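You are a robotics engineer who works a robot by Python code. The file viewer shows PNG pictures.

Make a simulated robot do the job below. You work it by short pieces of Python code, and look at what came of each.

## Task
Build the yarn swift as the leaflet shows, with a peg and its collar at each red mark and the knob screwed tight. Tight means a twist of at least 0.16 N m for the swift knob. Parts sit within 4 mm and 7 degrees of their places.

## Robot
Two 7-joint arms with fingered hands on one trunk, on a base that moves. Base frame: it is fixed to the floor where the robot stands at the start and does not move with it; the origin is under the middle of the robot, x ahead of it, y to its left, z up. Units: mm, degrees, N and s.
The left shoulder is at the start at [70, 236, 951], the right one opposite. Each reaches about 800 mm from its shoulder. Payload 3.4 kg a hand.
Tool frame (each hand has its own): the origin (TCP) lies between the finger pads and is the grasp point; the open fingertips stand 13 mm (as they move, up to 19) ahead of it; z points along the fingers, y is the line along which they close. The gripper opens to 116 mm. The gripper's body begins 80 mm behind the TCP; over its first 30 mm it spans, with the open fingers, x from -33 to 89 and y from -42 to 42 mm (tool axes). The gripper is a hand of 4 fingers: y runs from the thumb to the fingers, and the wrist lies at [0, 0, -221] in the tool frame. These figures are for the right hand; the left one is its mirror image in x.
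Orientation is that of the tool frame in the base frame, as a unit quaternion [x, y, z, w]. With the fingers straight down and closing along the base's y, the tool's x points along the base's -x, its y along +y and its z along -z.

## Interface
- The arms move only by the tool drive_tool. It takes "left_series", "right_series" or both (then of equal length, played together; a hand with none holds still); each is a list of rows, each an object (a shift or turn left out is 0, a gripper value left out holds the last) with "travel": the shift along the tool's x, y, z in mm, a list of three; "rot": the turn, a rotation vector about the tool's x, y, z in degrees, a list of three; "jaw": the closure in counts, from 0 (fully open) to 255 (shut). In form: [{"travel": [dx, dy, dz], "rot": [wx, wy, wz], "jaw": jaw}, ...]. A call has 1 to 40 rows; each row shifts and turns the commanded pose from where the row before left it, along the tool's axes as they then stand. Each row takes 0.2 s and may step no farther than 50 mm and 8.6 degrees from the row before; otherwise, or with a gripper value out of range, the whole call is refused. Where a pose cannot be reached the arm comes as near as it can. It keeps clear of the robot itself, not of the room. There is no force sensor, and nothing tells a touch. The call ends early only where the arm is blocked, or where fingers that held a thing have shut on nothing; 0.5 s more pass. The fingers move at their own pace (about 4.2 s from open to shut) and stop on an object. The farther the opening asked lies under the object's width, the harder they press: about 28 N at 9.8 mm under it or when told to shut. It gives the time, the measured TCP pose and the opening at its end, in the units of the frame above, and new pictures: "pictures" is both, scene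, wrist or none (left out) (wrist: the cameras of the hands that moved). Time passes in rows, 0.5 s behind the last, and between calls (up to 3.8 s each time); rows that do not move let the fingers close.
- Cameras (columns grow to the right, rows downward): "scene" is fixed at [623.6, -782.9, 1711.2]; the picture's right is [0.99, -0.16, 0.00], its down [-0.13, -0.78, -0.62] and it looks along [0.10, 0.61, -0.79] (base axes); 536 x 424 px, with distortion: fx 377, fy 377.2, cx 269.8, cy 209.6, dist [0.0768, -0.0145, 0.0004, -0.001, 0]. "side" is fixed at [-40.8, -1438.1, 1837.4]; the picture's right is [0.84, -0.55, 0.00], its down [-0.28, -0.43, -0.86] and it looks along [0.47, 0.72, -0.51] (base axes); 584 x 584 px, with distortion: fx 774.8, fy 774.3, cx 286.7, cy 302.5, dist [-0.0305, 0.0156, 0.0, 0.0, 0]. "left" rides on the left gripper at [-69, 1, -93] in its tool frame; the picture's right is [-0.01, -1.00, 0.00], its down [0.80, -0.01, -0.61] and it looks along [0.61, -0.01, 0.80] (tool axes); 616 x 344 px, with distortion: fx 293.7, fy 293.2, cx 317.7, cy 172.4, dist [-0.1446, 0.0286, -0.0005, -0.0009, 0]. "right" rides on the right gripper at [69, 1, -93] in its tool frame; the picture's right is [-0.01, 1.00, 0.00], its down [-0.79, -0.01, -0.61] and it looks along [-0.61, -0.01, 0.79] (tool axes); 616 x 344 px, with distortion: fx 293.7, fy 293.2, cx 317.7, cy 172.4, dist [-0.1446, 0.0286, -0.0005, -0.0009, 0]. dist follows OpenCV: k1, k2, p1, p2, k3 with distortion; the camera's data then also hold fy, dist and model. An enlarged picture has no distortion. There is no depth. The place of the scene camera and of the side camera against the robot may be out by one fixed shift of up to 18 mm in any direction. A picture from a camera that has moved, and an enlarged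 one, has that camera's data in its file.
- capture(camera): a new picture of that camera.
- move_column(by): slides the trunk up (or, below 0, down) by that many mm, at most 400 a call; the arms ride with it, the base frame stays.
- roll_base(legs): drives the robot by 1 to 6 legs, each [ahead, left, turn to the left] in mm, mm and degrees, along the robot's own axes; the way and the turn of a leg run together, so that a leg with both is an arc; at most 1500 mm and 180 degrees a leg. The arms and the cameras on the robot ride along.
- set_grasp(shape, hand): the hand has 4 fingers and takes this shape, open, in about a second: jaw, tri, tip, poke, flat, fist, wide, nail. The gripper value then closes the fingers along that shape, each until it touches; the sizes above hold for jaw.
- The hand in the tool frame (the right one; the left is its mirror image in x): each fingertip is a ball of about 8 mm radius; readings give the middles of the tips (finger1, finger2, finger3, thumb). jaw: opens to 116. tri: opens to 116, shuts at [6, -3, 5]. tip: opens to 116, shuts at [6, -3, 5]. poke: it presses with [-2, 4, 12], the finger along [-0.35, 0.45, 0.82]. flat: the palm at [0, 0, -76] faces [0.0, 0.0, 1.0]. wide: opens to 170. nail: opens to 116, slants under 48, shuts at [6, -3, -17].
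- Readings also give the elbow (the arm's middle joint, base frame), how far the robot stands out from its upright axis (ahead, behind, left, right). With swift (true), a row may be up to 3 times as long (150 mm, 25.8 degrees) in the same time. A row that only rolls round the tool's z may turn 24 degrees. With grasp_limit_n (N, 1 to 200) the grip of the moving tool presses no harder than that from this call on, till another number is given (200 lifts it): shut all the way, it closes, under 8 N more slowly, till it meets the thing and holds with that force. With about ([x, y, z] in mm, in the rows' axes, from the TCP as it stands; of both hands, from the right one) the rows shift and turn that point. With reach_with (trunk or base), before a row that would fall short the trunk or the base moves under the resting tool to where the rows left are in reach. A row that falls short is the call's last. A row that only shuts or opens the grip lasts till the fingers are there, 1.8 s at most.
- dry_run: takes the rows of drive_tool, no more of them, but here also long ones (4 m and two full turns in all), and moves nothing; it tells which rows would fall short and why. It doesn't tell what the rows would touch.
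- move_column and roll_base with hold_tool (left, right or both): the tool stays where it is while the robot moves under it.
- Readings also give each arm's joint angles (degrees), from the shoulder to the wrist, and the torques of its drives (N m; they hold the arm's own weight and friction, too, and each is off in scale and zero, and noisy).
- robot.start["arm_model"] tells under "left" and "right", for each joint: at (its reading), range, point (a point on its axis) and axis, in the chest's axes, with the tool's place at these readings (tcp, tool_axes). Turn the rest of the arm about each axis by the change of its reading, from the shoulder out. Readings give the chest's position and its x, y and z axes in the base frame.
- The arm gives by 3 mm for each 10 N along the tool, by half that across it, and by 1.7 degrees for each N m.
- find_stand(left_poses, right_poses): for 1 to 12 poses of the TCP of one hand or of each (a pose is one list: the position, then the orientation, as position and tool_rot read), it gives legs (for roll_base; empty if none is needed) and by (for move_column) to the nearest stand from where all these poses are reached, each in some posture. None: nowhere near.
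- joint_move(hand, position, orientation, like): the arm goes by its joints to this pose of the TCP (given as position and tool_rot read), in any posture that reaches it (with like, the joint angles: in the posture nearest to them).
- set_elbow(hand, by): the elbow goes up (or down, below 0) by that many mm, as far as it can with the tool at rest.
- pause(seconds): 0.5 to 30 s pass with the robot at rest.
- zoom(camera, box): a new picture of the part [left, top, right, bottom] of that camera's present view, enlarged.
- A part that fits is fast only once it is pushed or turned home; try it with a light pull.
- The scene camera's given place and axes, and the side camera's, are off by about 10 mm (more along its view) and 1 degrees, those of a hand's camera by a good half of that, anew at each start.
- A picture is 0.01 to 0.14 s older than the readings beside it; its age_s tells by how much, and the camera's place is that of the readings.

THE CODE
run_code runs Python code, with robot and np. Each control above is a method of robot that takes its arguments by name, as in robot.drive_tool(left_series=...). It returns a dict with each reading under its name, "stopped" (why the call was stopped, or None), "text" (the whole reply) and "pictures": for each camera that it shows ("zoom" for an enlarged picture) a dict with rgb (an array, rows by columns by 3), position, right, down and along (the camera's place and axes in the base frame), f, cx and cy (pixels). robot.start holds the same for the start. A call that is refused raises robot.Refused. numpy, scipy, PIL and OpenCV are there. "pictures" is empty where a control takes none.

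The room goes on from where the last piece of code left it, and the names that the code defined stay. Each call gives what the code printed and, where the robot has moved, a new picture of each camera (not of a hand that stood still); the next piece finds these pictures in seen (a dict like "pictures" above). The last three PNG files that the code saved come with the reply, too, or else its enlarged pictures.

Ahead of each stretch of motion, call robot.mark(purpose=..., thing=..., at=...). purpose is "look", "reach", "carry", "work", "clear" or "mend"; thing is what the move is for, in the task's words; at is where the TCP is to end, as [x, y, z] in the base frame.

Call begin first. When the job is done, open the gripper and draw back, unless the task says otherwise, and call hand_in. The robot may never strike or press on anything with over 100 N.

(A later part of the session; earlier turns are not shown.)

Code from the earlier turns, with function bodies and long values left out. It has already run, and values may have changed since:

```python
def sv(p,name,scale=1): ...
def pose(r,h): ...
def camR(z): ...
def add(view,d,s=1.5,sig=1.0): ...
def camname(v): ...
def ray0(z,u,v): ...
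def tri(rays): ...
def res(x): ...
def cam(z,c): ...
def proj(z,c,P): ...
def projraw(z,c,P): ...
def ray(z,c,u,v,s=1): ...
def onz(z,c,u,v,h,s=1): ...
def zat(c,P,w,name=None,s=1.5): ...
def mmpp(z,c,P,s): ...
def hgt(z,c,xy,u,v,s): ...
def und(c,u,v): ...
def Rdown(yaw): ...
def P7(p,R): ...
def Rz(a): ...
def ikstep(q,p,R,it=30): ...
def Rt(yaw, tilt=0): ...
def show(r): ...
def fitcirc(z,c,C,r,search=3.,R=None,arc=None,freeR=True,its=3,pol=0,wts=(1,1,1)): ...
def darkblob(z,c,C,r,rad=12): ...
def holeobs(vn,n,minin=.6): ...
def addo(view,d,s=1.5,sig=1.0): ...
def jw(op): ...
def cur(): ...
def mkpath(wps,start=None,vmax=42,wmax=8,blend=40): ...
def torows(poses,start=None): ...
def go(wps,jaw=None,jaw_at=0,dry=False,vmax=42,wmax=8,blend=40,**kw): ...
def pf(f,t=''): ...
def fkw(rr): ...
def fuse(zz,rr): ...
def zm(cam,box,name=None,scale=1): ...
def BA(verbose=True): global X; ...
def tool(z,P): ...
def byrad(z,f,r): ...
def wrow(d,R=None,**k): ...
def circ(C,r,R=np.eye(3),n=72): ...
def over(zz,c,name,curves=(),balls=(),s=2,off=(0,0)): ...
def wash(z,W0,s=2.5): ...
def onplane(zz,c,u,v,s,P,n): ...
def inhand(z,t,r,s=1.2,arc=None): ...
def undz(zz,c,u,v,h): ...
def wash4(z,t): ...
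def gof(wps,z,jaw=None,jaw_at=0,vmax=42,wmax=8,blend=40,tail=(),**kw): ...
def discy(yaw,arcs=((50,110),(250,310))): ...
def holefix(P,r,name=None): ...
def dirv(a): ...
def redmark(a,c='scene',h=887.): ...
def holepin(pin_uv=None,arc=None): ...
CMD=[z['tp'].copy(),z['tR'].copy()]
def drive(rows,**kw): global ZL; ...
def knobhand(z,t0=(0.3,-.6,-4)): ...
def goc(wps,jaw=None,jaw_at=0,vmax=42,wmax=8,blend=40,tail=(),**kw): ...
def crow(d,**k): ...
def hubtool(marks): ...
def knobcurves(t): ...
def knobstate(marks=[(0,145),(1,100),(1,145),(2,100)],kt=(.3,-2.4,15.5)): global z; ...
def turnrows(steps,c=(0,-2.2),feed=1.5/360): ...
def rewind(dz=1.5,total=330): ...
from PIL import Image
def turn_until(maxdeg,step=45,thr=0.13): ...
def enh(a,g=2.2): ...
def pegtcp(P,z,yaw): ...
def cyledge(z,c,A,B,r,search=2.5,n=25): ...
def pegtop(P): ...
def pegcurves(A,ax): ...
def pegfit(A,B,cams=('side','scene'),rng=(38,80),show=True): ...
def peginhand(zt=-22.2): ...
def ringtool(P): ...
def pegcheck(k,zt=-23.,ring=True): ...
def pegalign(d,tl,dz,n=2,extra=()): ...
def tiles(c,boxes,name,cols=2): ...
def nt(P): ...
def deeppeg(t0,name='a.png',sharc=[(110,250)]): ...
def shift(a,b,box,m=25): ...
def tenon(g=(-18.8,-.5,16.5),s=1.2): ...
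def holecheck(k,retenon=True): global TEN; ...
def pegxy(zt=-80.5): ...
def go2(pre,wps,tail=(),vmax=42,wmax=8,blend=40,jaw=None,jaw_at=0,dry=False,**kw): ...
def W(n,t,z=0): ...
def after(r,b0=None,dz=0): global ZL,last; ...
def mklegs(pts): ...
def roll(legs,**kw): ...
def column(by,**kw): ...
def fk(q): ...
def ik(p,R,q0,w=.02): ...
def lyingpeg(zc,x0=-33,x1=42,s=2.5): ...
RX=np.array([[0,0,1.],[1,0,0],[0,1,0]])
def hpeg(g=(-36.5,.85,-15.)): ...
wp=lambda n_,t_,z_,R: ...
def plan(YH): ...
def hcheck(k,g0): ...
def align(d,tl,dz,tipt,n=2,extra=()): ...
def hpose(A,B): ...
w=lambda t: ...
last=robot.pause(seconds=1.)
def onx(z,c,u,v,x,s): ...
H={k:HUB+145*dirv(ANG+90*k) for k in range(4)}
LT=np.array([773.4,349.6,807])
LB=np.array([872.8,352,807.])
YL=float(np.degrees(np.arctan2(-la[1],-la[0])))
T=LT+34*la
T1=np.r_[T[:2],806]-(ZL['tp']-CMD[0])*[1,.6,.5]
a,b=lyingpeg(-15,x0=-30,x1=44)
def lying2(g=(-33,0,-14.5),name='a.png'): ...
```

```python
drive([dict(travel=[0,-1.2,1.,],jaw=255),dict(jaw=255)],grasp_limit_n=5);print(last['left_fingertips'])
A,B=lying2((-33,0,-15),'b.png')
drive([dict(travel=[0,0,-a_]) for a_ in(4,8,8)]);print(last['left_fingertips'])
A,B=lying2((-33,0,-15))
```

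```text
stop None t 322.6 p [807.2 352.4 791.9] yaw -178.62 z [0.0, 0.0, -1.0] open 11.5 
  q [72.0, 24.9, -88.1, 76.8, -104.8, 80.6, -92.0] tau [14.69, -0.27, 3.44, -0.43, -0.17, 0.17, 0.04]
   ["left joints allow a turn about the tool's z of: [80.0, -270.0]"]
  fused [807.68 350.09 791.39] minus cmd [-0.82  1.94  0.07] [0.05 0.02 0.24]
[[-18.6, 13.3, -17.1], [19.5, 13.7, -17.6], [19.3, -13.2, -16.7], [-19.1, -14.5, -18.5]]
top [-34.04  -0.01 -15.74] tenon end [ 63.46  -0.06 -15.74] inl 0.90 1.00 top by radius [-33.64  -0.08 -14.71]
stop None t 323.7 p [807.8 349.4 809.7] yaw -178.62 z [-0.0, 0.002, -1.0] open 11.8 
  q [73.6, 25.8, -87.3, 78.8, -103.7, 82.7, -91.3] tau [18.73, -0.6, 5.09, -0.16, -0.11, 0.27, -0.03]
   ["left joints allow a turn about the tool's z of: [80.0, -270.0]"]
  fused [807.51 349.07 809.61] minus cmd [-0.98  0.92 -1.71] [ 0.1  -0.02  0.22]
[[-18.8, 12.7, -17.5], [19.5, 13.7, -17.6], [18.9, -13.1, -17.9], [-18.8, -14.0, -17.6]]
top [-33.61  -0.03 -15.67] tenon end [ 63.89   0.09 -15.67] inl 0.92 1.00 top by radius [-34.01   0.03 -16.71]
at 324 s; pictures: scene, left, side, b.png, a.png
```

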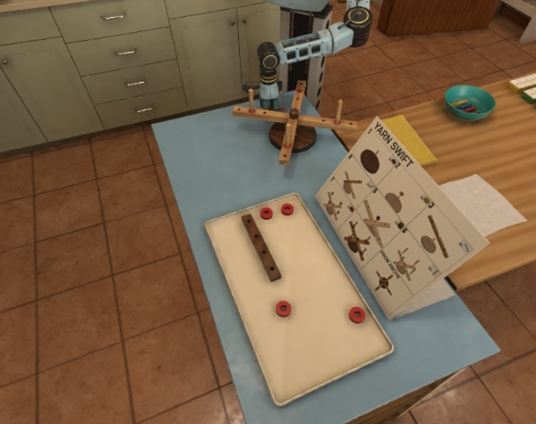

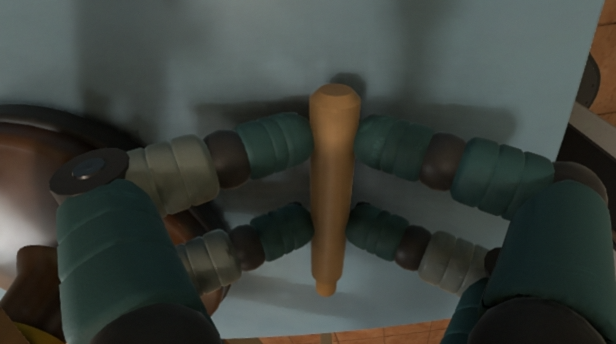

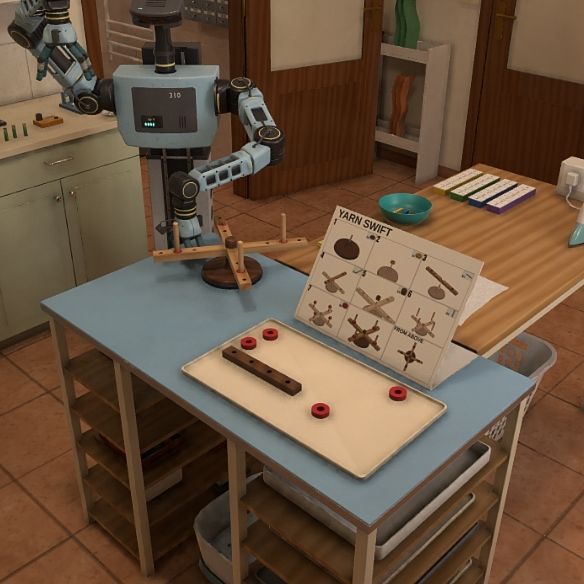

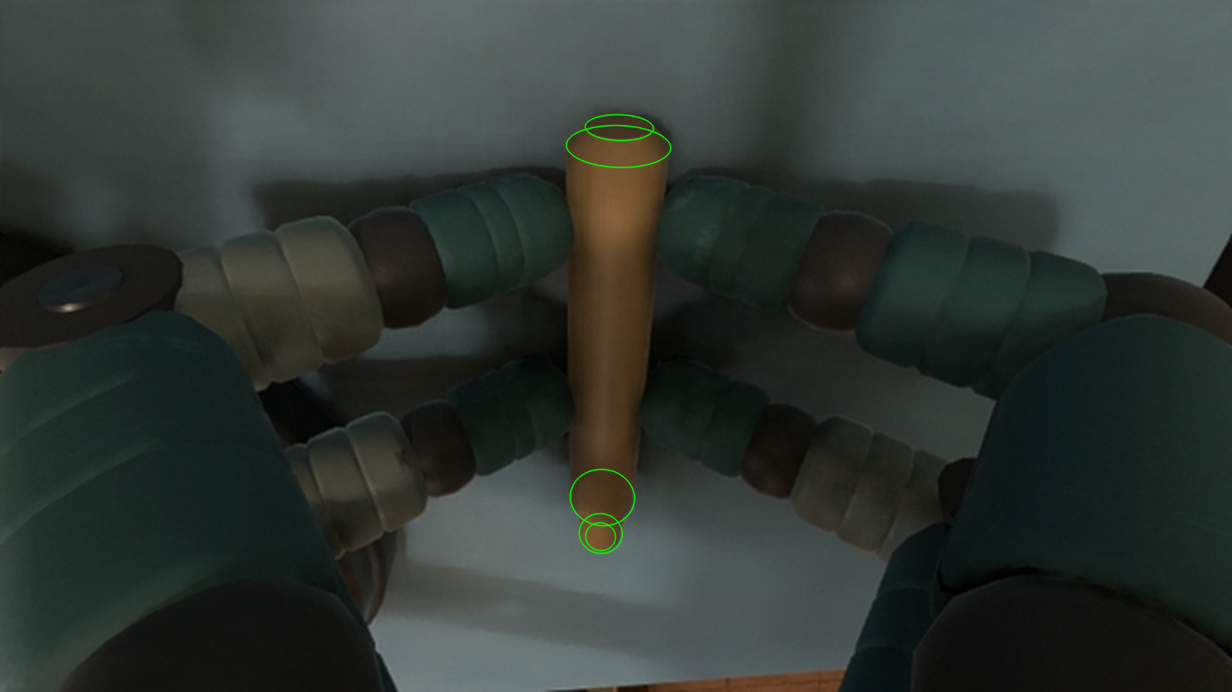

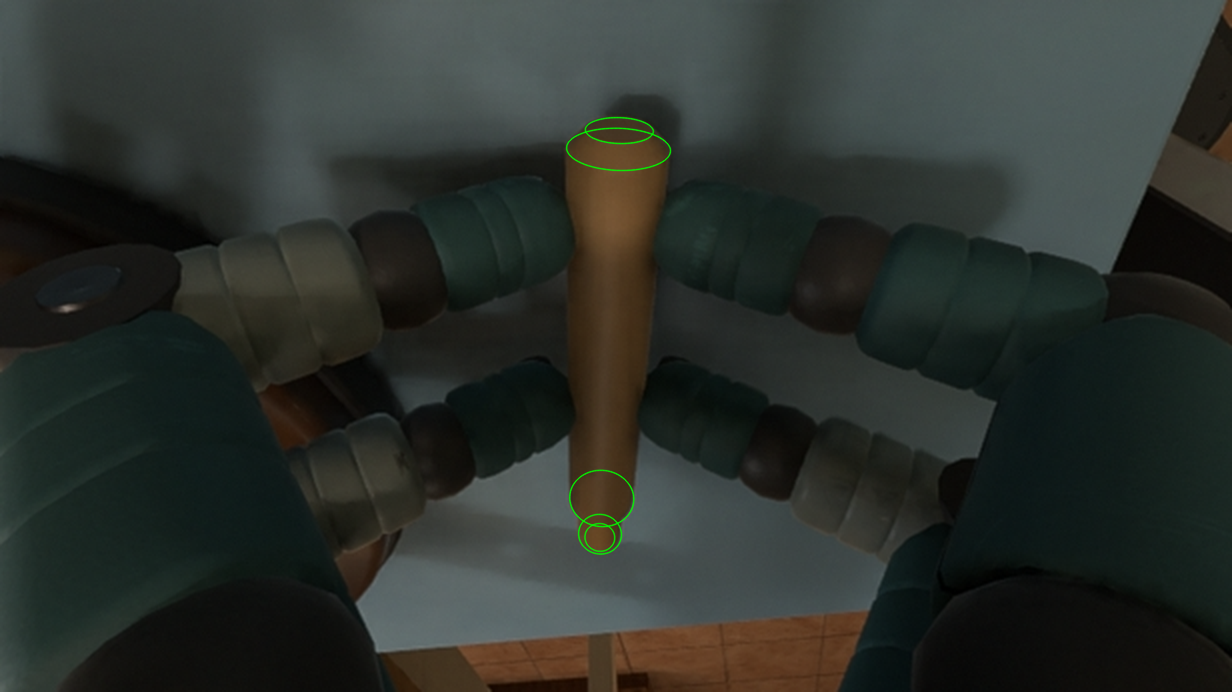

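```python
TIP=np.array([65.4,.1,-15.7]);YH=-163.;RH=Rt(YH,89.5)
T=H[1]+[0,0,5.5]-RH@TIP-np.array([-1.5,1.3,-.3])
p0=CMD[0].copy()
wps=[(np.r_[p0[:2]+[0,3],945],CMD[1].copy()),(np.array([840,356,1005.]),Rt(-172,40)),(T+[0,0,45],RH),(T+[0,0,20],RH),(T,RH)]
q=np.array(last['left_joint angles'])
for i,(p,R) in enumerate(mkpath(wps,start=(CMD[0],CMD[1]),vmax=26,wmax=7,blend=40)):
    q,e=ik(p,R,q)
    if i%3==2: print(np.round(p+R@TIP),np.round(q),round(e,1),nt(fk(q)[2][3]))
go2([],wps,tail=[dict(travel=[0,0,-60])],vmax=26,wmax=7,blend=40,dry=True)
robot.mark(purpose='carry',thing='peg',at=[float(T[0]),float(T[1]),938.])
go2([],wps,vmax=26,wmax=7,blend=40)
g0=ZL['tp']+ZL['tR']@TIP;print(g0-H[1],nt(np.array(last['left_elbow'])))
d,tl,gaps=hcheck(1,g0)
```

```text
[874. 350. 878.] [  78.   27.  -85.   81. -101.   88.  -91.] 0.0 [1169.  132. 1099.]
[877. 353. 954.] [ 85.  28. -81.  84. -95.  96. -89.] 0.0 [1171.  126. 1130.]
[891. 359. 968.] [ 81.  46. -73. 105. -97.  81. -83.] 0.0 [1254.  103. 1124.]
[904. 363. 967.] [ 73.  64. -68. 122. -99.  59. -81.] 0.0 [1346.  109. 1117.]
[913. 361. 954.] [  62.   82.  -69.  133. -111.   27.  -76.] 0.0 [1423.  139. 1128.]
[917. 356. 940.] [ -24.   77.    2.  135. -164.    3.  -41.] 0.0 [1467.  181. 1081.]
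[923. 353. 901.] [ -27.   62.   -2.  128. -164.   -8.  -55.] 0.0 [1475.  222. 1024.]
23 every row is in reach
left fingertips at the last pose, as now bent (base frame): [[985.0, 363.0, 976.0], [985.0, 363.0, 938.0], [977.0, 388.0, 938.0], [977.0, 388.0, 976.0]]
stop None t 329.2 p [908.2 351.9 957.6] yaw -162.85 z [-0.9555, -0.2949, -0.0064] open 11.6 
  q [-27.4, 65.3, -4.8, 128.0, -140.6, -10.7, -78.8] tau [4.97, 4.05, 4.14, 1.76, -0.07, -0.6, 0.05]
   ["left joints allow a turn about the tool's z of: [110.0, -280.0]"]
  fused [908.66 351.09 956.77] minus cmd [ 1.06  2.66 -1.29] [-0.28  0.    0.17]
22 [[-18.8, 12.7, -17.5], [19.5, 13.7, -17.6], [18.9, -13.1, -17.9], [-19.4, -13.9, -17.8]]
[2.54 1.08 4.48] [1474.  219. 1033.]
  left u [ 0.24 -0.97] hole-tip: body 2.26 (r 6.98, 0.90) tenon 2.21 (r 5.05, 0.62) all 2.06 (r 6.88, 0.64) tilt 0.66 ring r 12.56 [ 0.  -2.1]
  side u [-0.88  0.47] hole-tip: body 0.20 (r 7.01, 0.97) tenon 0.26 (r 5.04, 0.92) all 0.07 (r 7.04, 0.71) tilt -0.39 ring r 12.39 [0.  0.4]
  scene u [-0.97  0.25] hole-tip: body 1.14 (r 6.98, 1.00) tenon 1.20 (r 4.95, 0.79) all 1.08 (r 7.04, 0.76) tilt -0.75 ring r 12.37 [-0.1  0. ]
hole-tip [-1.8  -2.75] tilt [ 0.44 -0.51] gap [[3.04, 0.71], [3.13, 0.88]]
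at 329 s; pictures: scene, left, side, a.png, b.png
```

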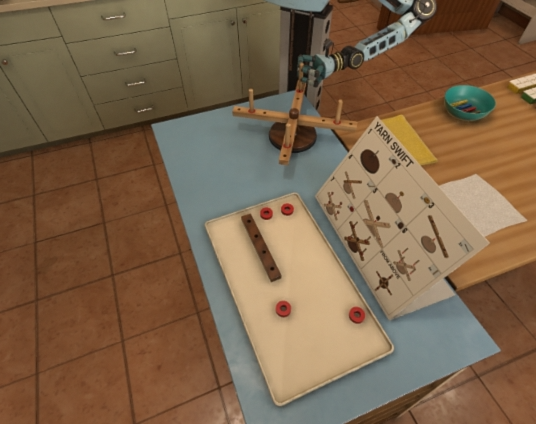

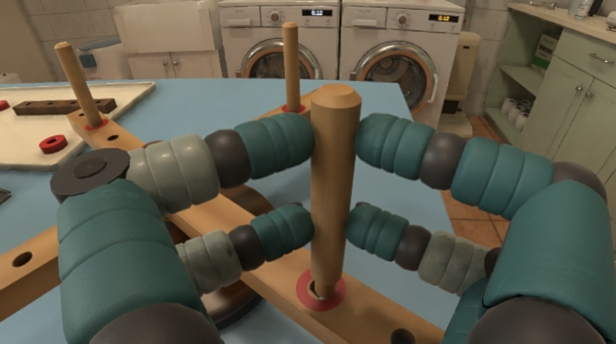

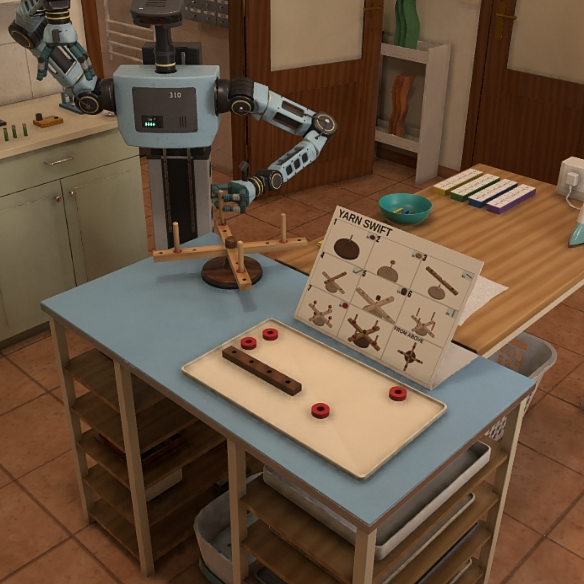

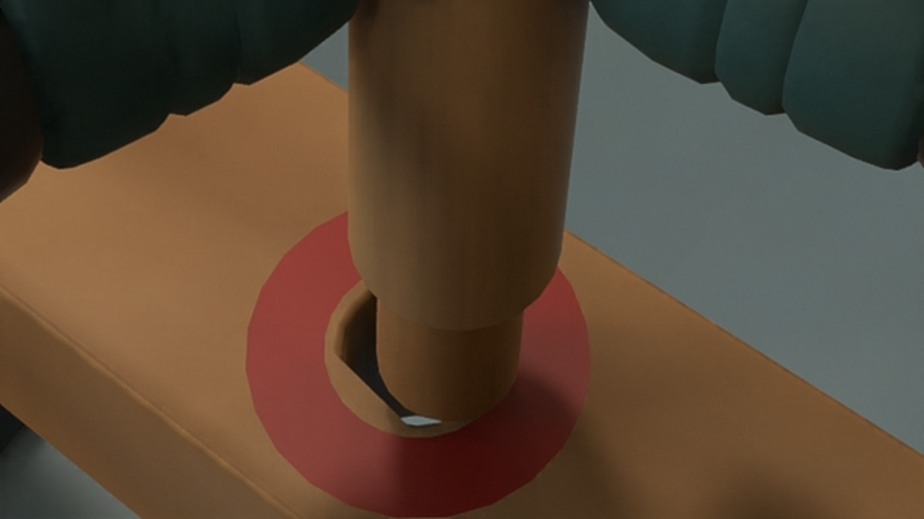

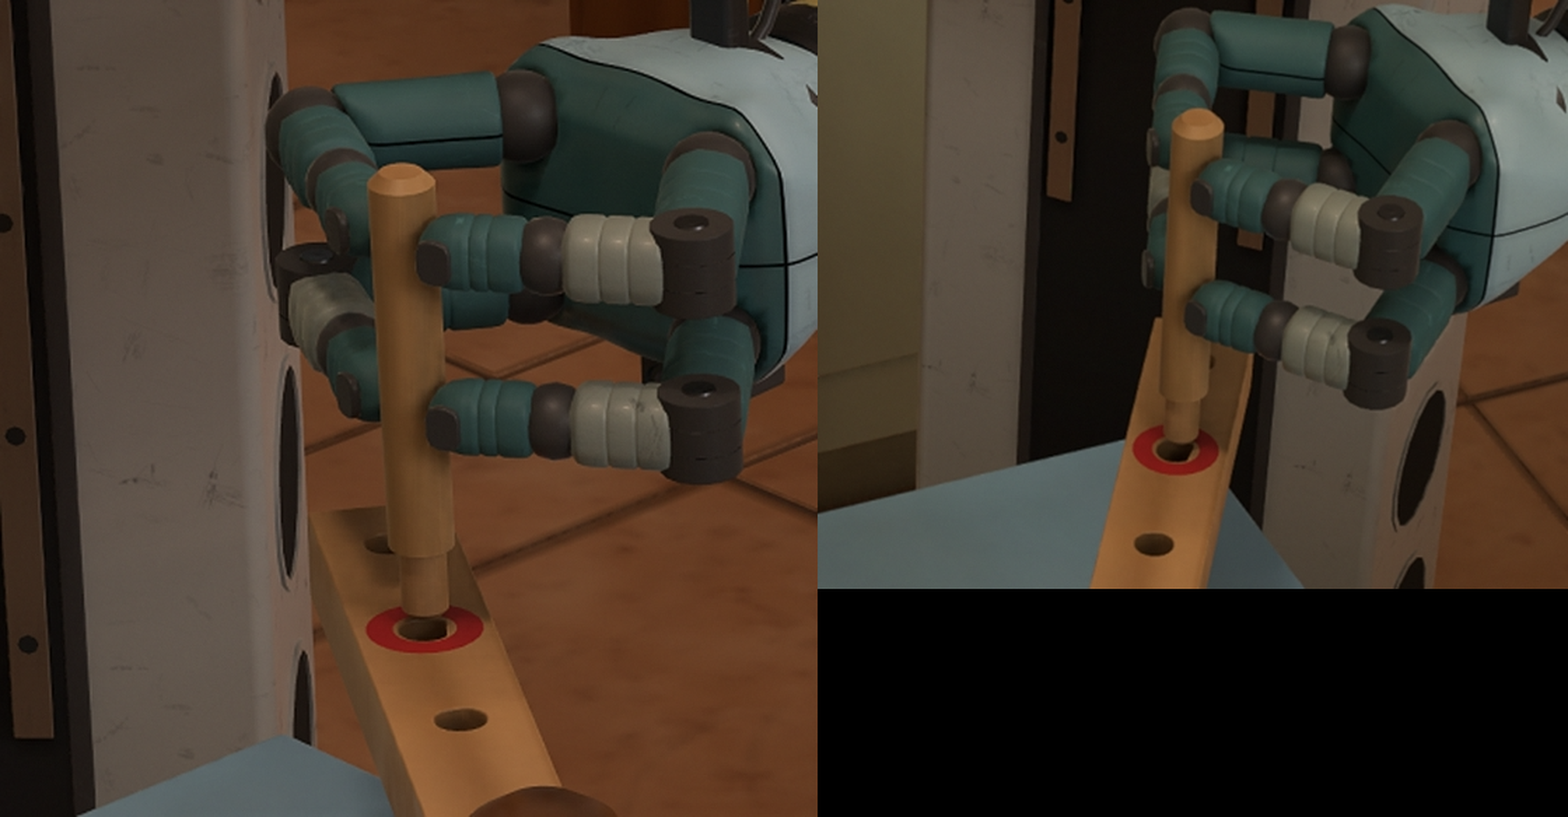

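```python
drive(align(d*.8,tl*.8,.6,TIP))
d,tl,gaps=hcheck(1,H[1]+[0,0,3.8])
```

```text
stop None t 329.9 p [906.  348.7 957.3] yaw -162.75 z [-0.955, -0.2965, -0.0041] open 11.5 
  q [-25.9, 65.6, -5.9, 127.4, -140.3, -10.8, -78.0] tau [5.72, 3.51, 4.12, 1.71, -0.12, -0.64, 0.07]
   ["left joints allow a turn about the tool's z of: [110.0, -280.0]"]
  fused [906.34 348.11 956.52] minus cmd [-0.22  2.34 -2.2 ] [0.05 0.01 0.2 ]
  left u [ 0.2  -0.98] hole-tip: body 0.63 (r 6.96, 0.90) tenon 0.61 (r 4.99, 0.62) all 0.42 (r 6.86, 0.70) tilt -0.20 ring r 12.49 [-0.4 -1.9]
  side u [-0.88  0.47] hole-tip: body -0.28 (r 7.06, 0.93) tenon -0.16 (r 4.88, 0.75) all -0.26 (r 7.04, 0.72) tilt -0.35 ring r 12.39 [0.  0.4]
  scene u [-0.97  0.25] hole-tip: body -0.07 (r 6.97, 0.93) tenon -0.10 (r 4.95, 0.88) all -0.16 (r 7.07, 0.68) tilt -0.45 ring r 12.36 [-0.1  0. ]
hole-tip [-0.06 -0.64] tilt [0.55 0.32] gap [[3.39, 0.77], [3.54, 0.97]]
at 330 s; pictures: scene, left, side, a.png, b.png
```

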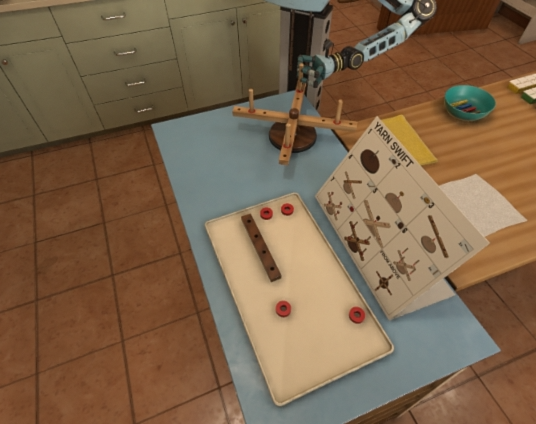

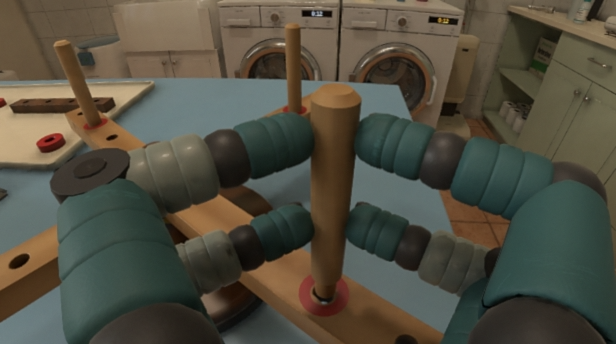

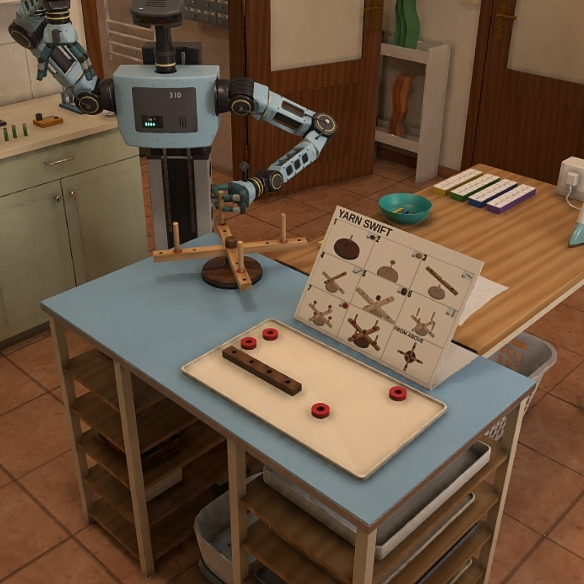

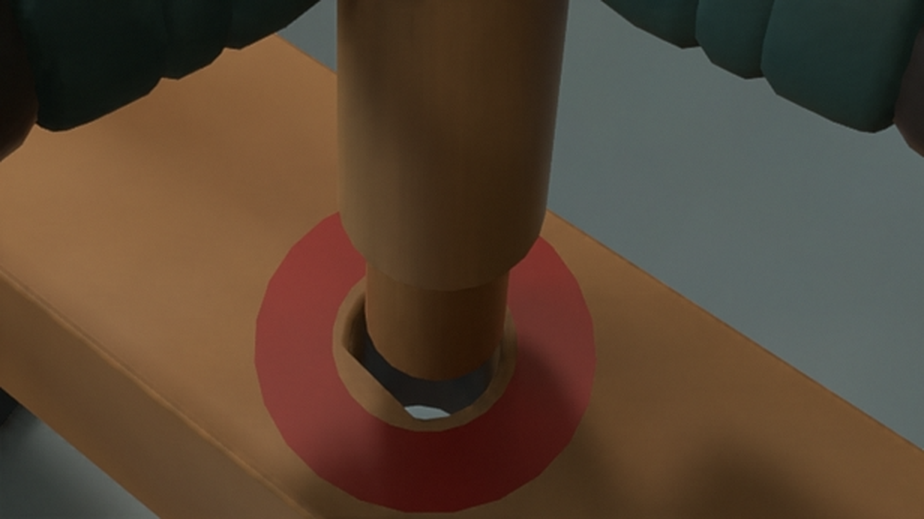

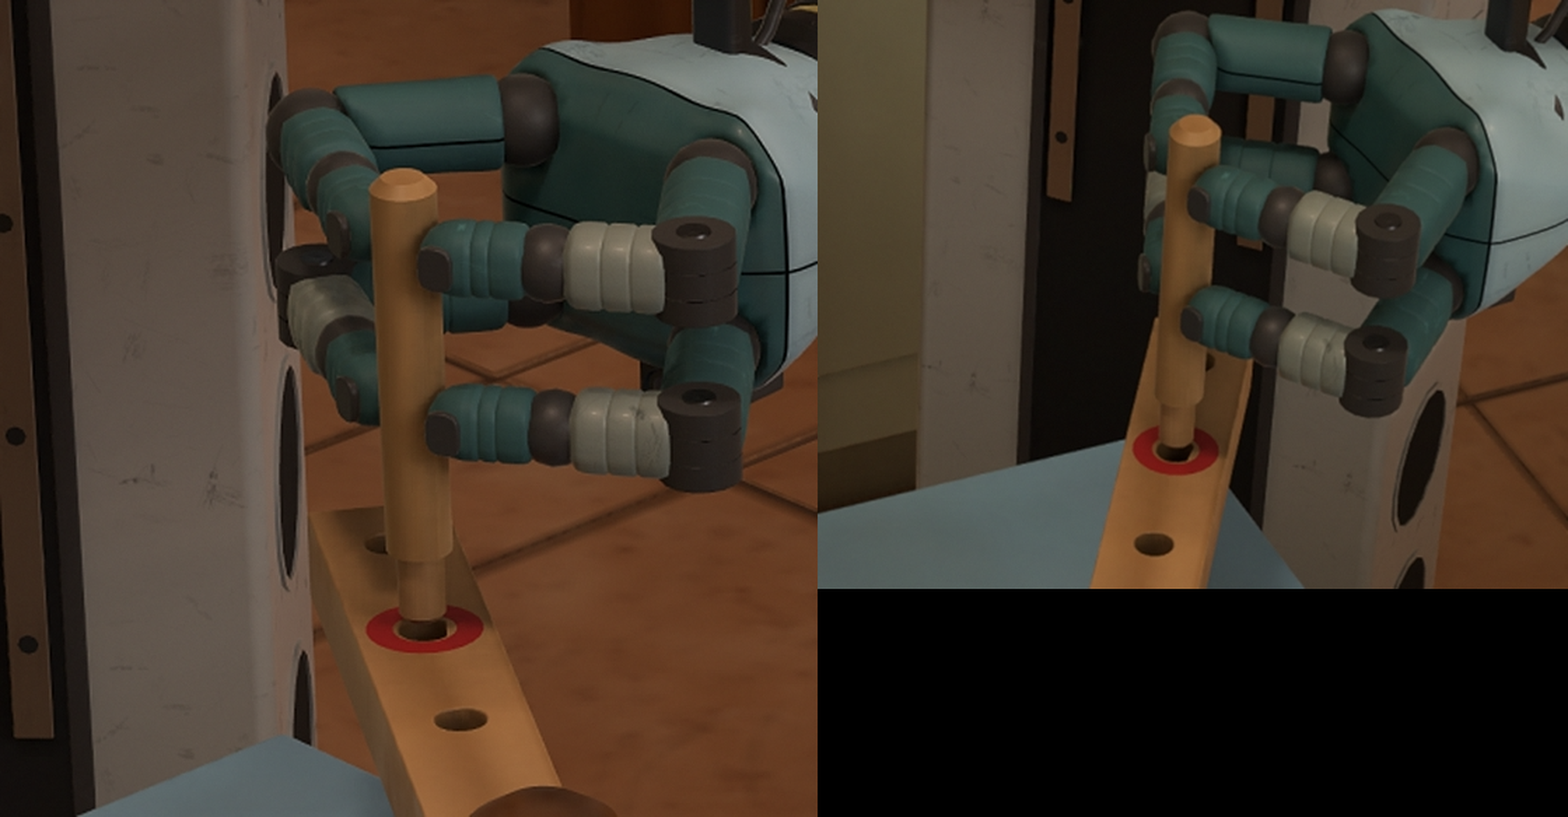

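```python
drive([crow([0,-.5,0])])
d,tl,gaps=hcheck(1,H[1]+[0,0,3.5])
if np.linalg.norm(d)<.45 and gaps[1][0]>2.8:
    column(-2)
    d,tl,gaps=hcheck(1,H[1]+[0,0,1.5])
```

```text
stop None t 330.2 p [905.9 348.4 957.3] yaw -162.83 z [-0.9555, -0.2951, -0.0039] open 11.5 
  q [-25.9, 65.6, -6.0, 127.4, -140.3, -10.8, -78.0] tau [5.13, 3.48, 4.34, 1.9, -0.1, -0.67, 0.07]
   ["left joints allow a turn about the tool's z of: [110.0, -280.0]"]
  fused [906.24 347.86 956.52] minus cmd [-0.32  2.6  -2.2 ] [ 0.01 -0.01  0.17]
  left u [ 0.2  -0.98] hole-tip: body 0.42 (r 6.96, 0.97) tenon 0.40 (r 5.05, 0.75) all 0.24 (r 6.86, 0.68) tilt -0.17 ring r 12.51 [-0.4 -2. ]
  side u [-0.88  0.47] hole-tip: body -0.26 (r 7.05, 0.93) tenon -0.18 (r 4.90, 0.71) all -0.27 (r 7.04, 0.76) tilt -0.36 ring r 12.39 [0.  0.4]
  scene u [-0.97  0.25] hole-tip: body -0.14 (r 6.97, 0.93) tenon -0.15 (r 4.96, 0.92) all -0.21 (r 7.06, 0.69) tilt -0.46 ring r 12.37 [-0.1  0. ]
hole-tip [ 0.07 -0.39] tilt [0.55 0.29] gap [[3.26, 0.76], [3.44, 0.96]]
stop None t 331.0 base [1012.9, 845.7, -124.0] [1175.  600.    0.] tcp [905.59 347.83 955.75] minus cmd [-0.97  2.57 -0.97] q [-25.6, 65.5, -6.4, 127.1, -140.4, -11.0, -78.1]
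  left u [ 0.21 -0.98] hole-tip: body 0.44 (r 6.89, 0.77) tenon 0.45 (r 4.92, 0.88) all 0.25 (r 6.79, 0.68) tilt -0.18 ring r 12.60 [-1.6 -2.1]
  side u [-0.88  0.47] hole-tip: body -0.47 (r 7.07, 0.83) tenon -0.30 (r 4.87, 0.83) all -0.47 (r 7.06, 0.72) tilt -0.15 ring r 12.39 [0.  0.4]
  scene u [-0.97  0.25] hole-tip: body -0.25 (r 6.97, 1.00) tenon -0.30 (r 5.01, 0.83) all -0.29 (r 7.07, 0.68) tilt -0.41 ring r 12.37 [-0.1  0. ]
hole-tip [ 0.25 -0.41] tilt [0.42 0.29] gap [[1.5, 0.76], [1.64, 0.94]]
at 331 s; pictures: scene, side, a.png, b.png
```

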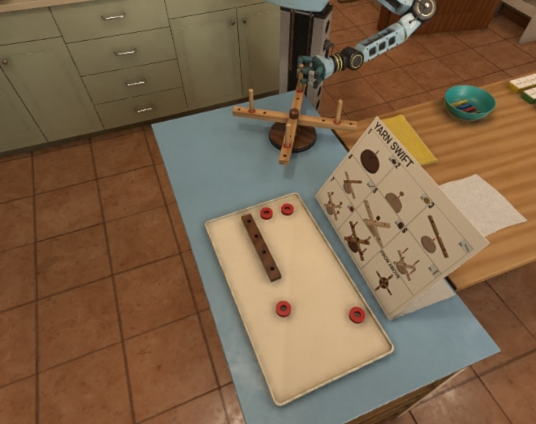

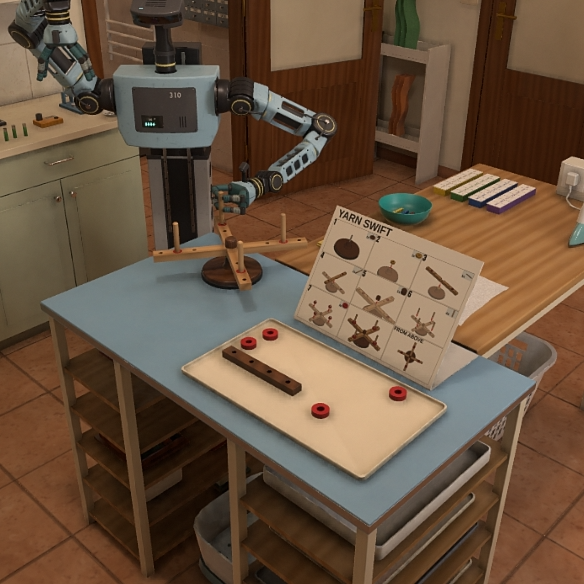

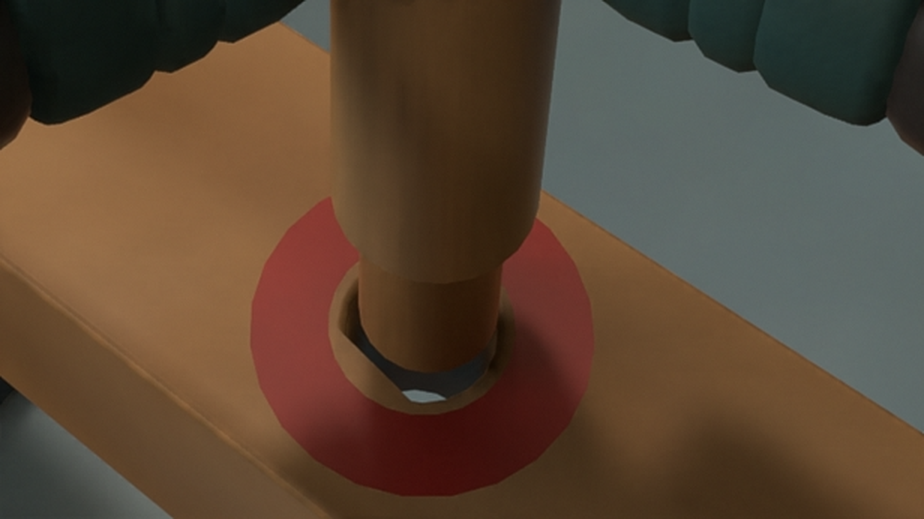

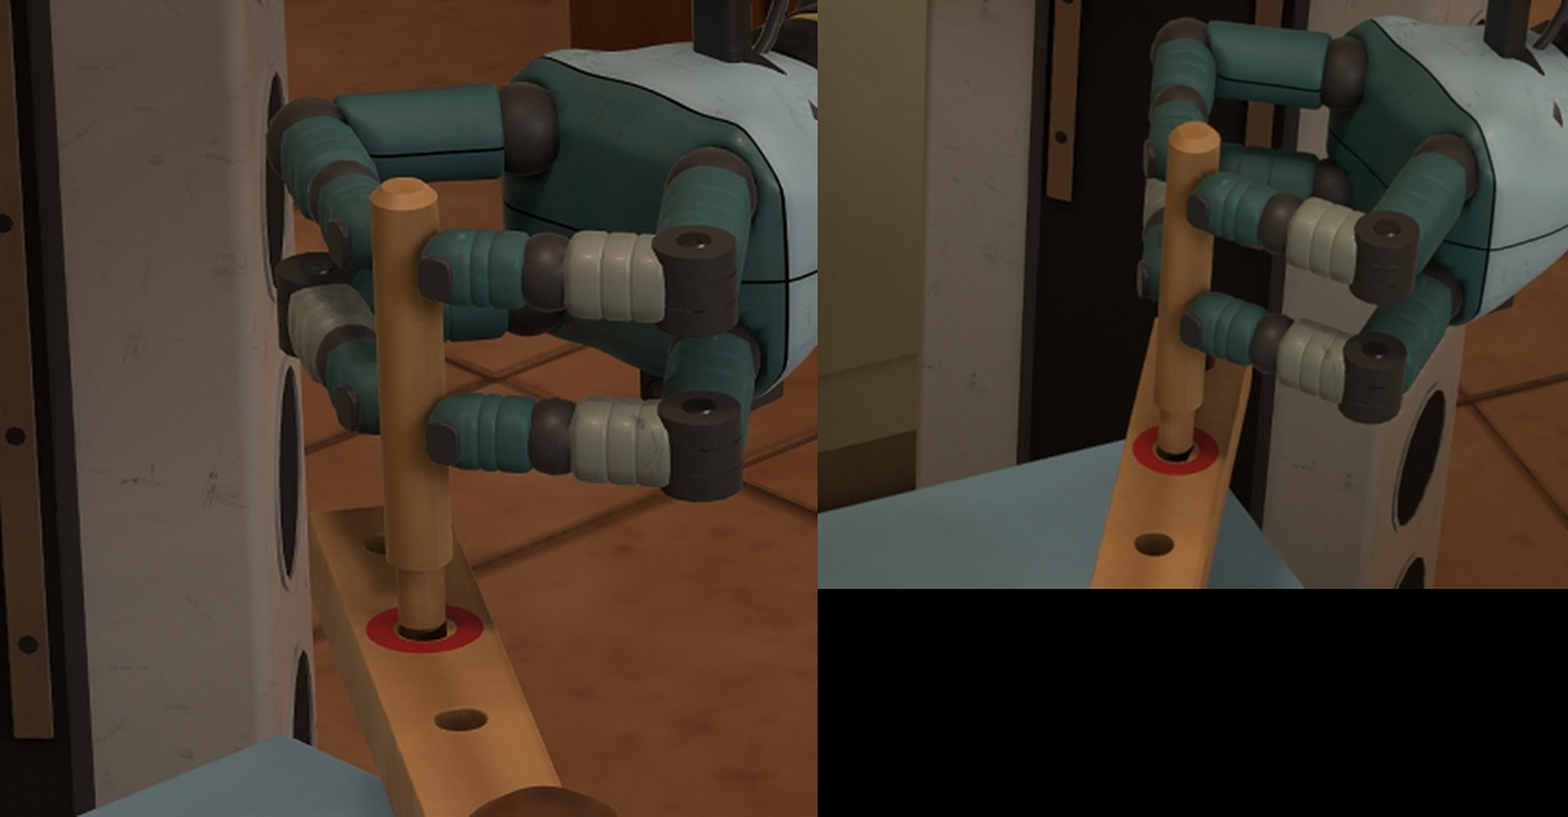

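```python
drive([crow([.2,-.45,0])])
d,tl,gaps=hcheck(1,H[1]+[0,0,1.5])
if np.linalg.norm(d)<.35:
    column(-round(gaps[1][0]+.4,1))
    d,tl,gaps=hcheck(1,H[1]+[0,0,-.4])
```

```text
stop None t 331.8 p [905.2 348.2 957. ] yaw -162.75 z [-0.955, -0.2965, -0.0041] open 12.1 
  q [-25.7, 65.6, -6.3, 127.1, -140.3, -11.0, -78.0] tau [5.25, 3.77, 4.6, 2.06, -0.08, -0.68, 0.04]
   ["left joints allow a turn about the tool's z of: [110.0, -280.0]"]
  fused [905.79 347.59 956.21] minus cmd [-0.98  2.77 -0.51] [-0.05  0.03  0.21]
  left u [ 0.2  -0.98] hole-tip: body 0.18 (r 6.89, 0.97) tenon 0.21 (r 4.93, 0.83) all 0.01 (r 6.80, 0.71) tilt -0.23 ring r 12.59 [-1.6 -2.1]
  side u [-0.88  0.47] hole-tip: body -0.38 (r 7.09, 0.77) tenon -0.42 (r 5.04, 0.83) all -0.40 (r 7.06, 0.71) tilt 0.22 ring r 12.40 [0.  0.4]
  scene u [-0.97  0.25] hole-tip: body -0.29 (r 6.97, 1.00) tenon -0.36 (r 4.99, 0.92) all -0.37 (r 7.08, 0.65) tilt 0.10 ring r 12.37 [-0.1  0. ]
hole-tip [ 0.37 -0.11] tilt [-0.08  0.23] gap [[1.9, 0.86], [2.01, 0.97]]
at 332 s; pictures: scene, side, a.png, b.png
```

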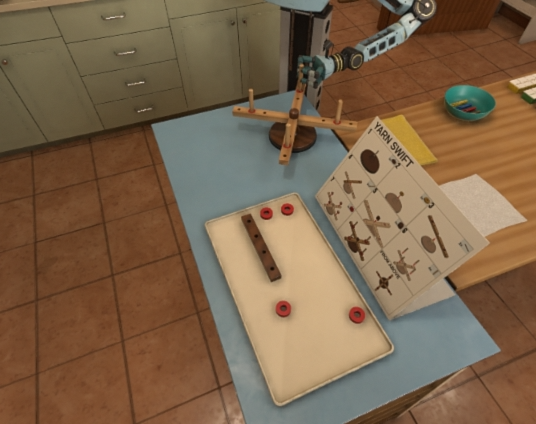

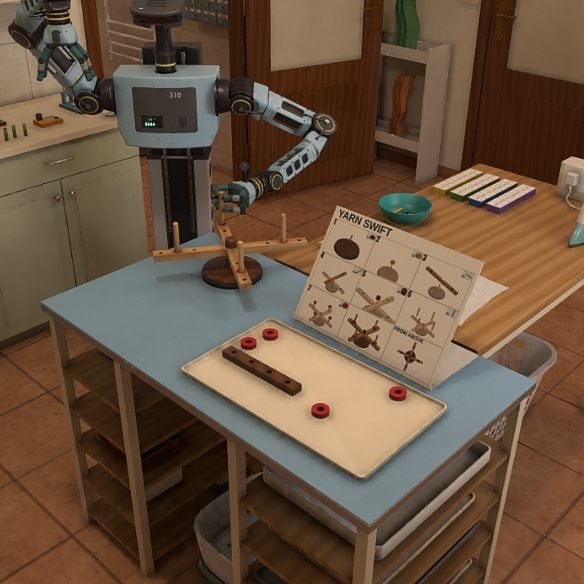

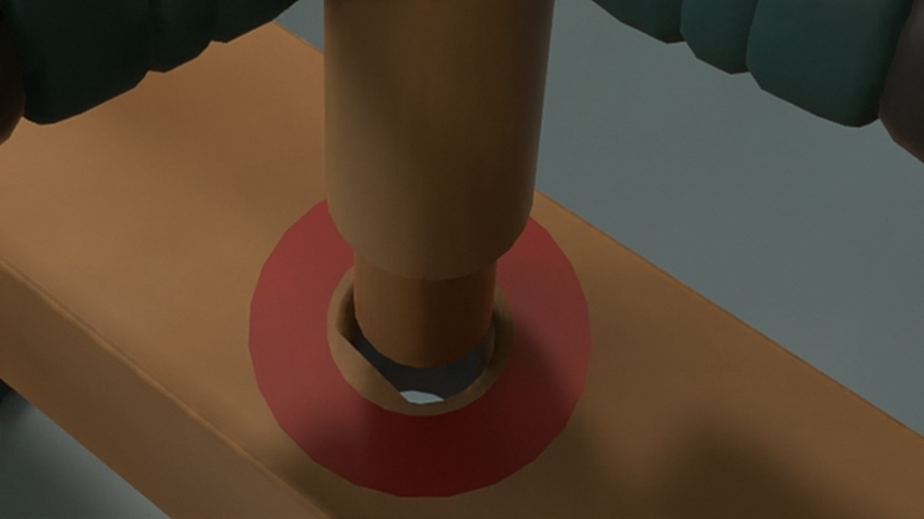

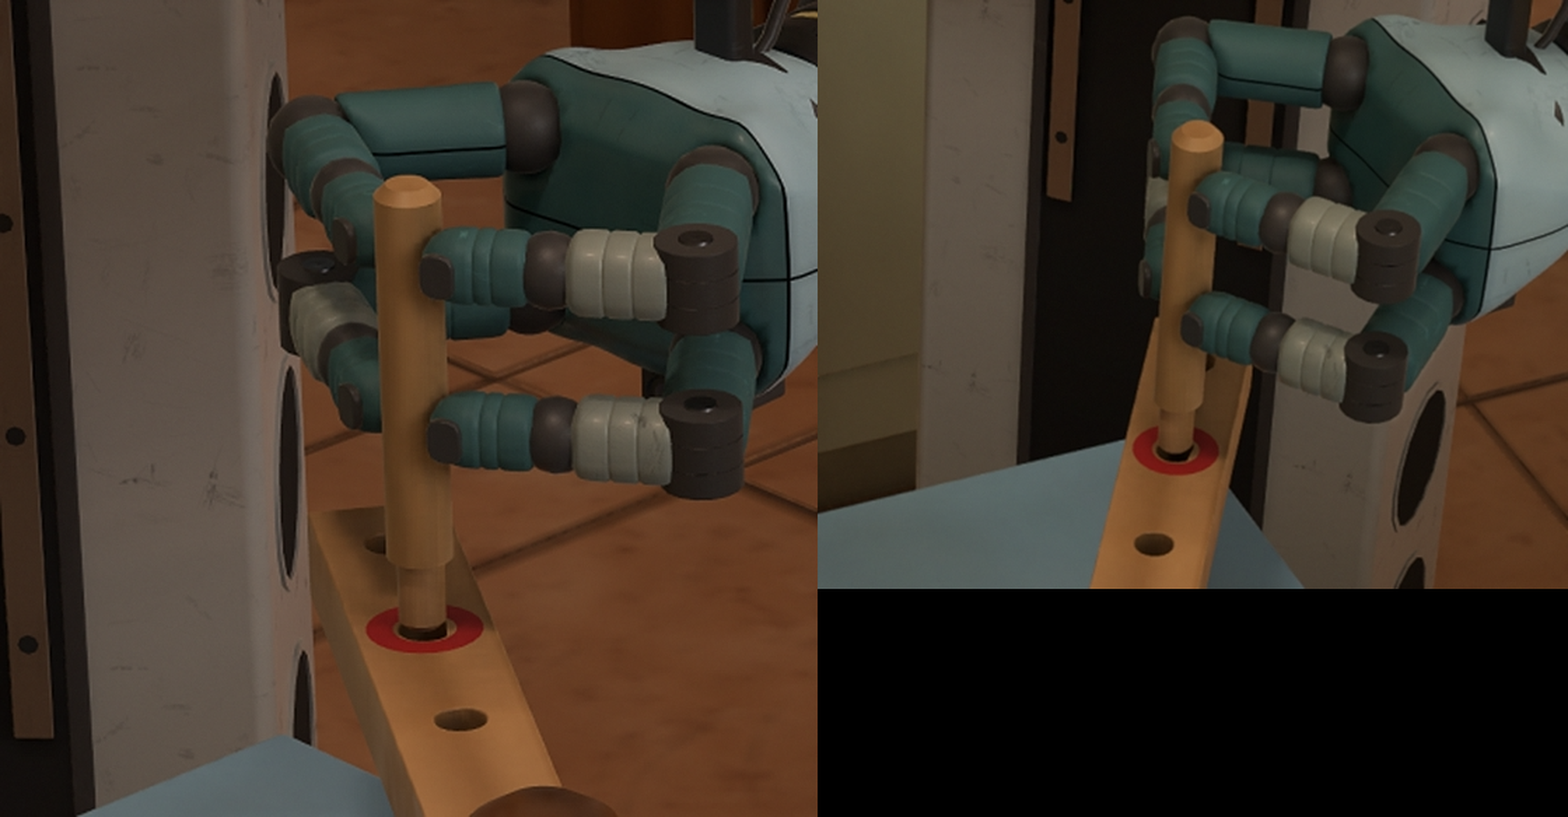

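```python
r=robot.move_column(by=-16.5)
zs=zat('side',H[1]+[0,0,45],60)
CMD[0]=CMD[0]+[0,0,-16.5]
drive([dict(jaw=jw(30))])
zs2=zat('side',H[1]+[0,0,45],60)
Image.fromarray(np.hstack([zs['rgb'],zs2['rgb']])).resize((1752,876),Image.LANCZOS).save('b.png')
z=zm('left',[230,50,430,320],'a.png',2)
```

```text
stop None t 333.9 p [906.5 347.7 940.9] yaw -162.75 z [-0.955, -0.2965, -0.0041] open 29.9 
  q [-26.1, 65.6, -5.6, 127.4, -140.8, -10.7, -77.3] tau [5.49, 3.79, 4.04, 1.62, -0.13, -0.68, 0.03]
   ["left joints allow a turn about the tool's z of: [110.0, -280.0]"]
  fused [906.34 347.44 940.05] minus cmd [-0.42  2.62 -0.17] [-0.04  0.03  0.23]
at 334 s; pictures: scene, right, left, side, b.png, a.png
```

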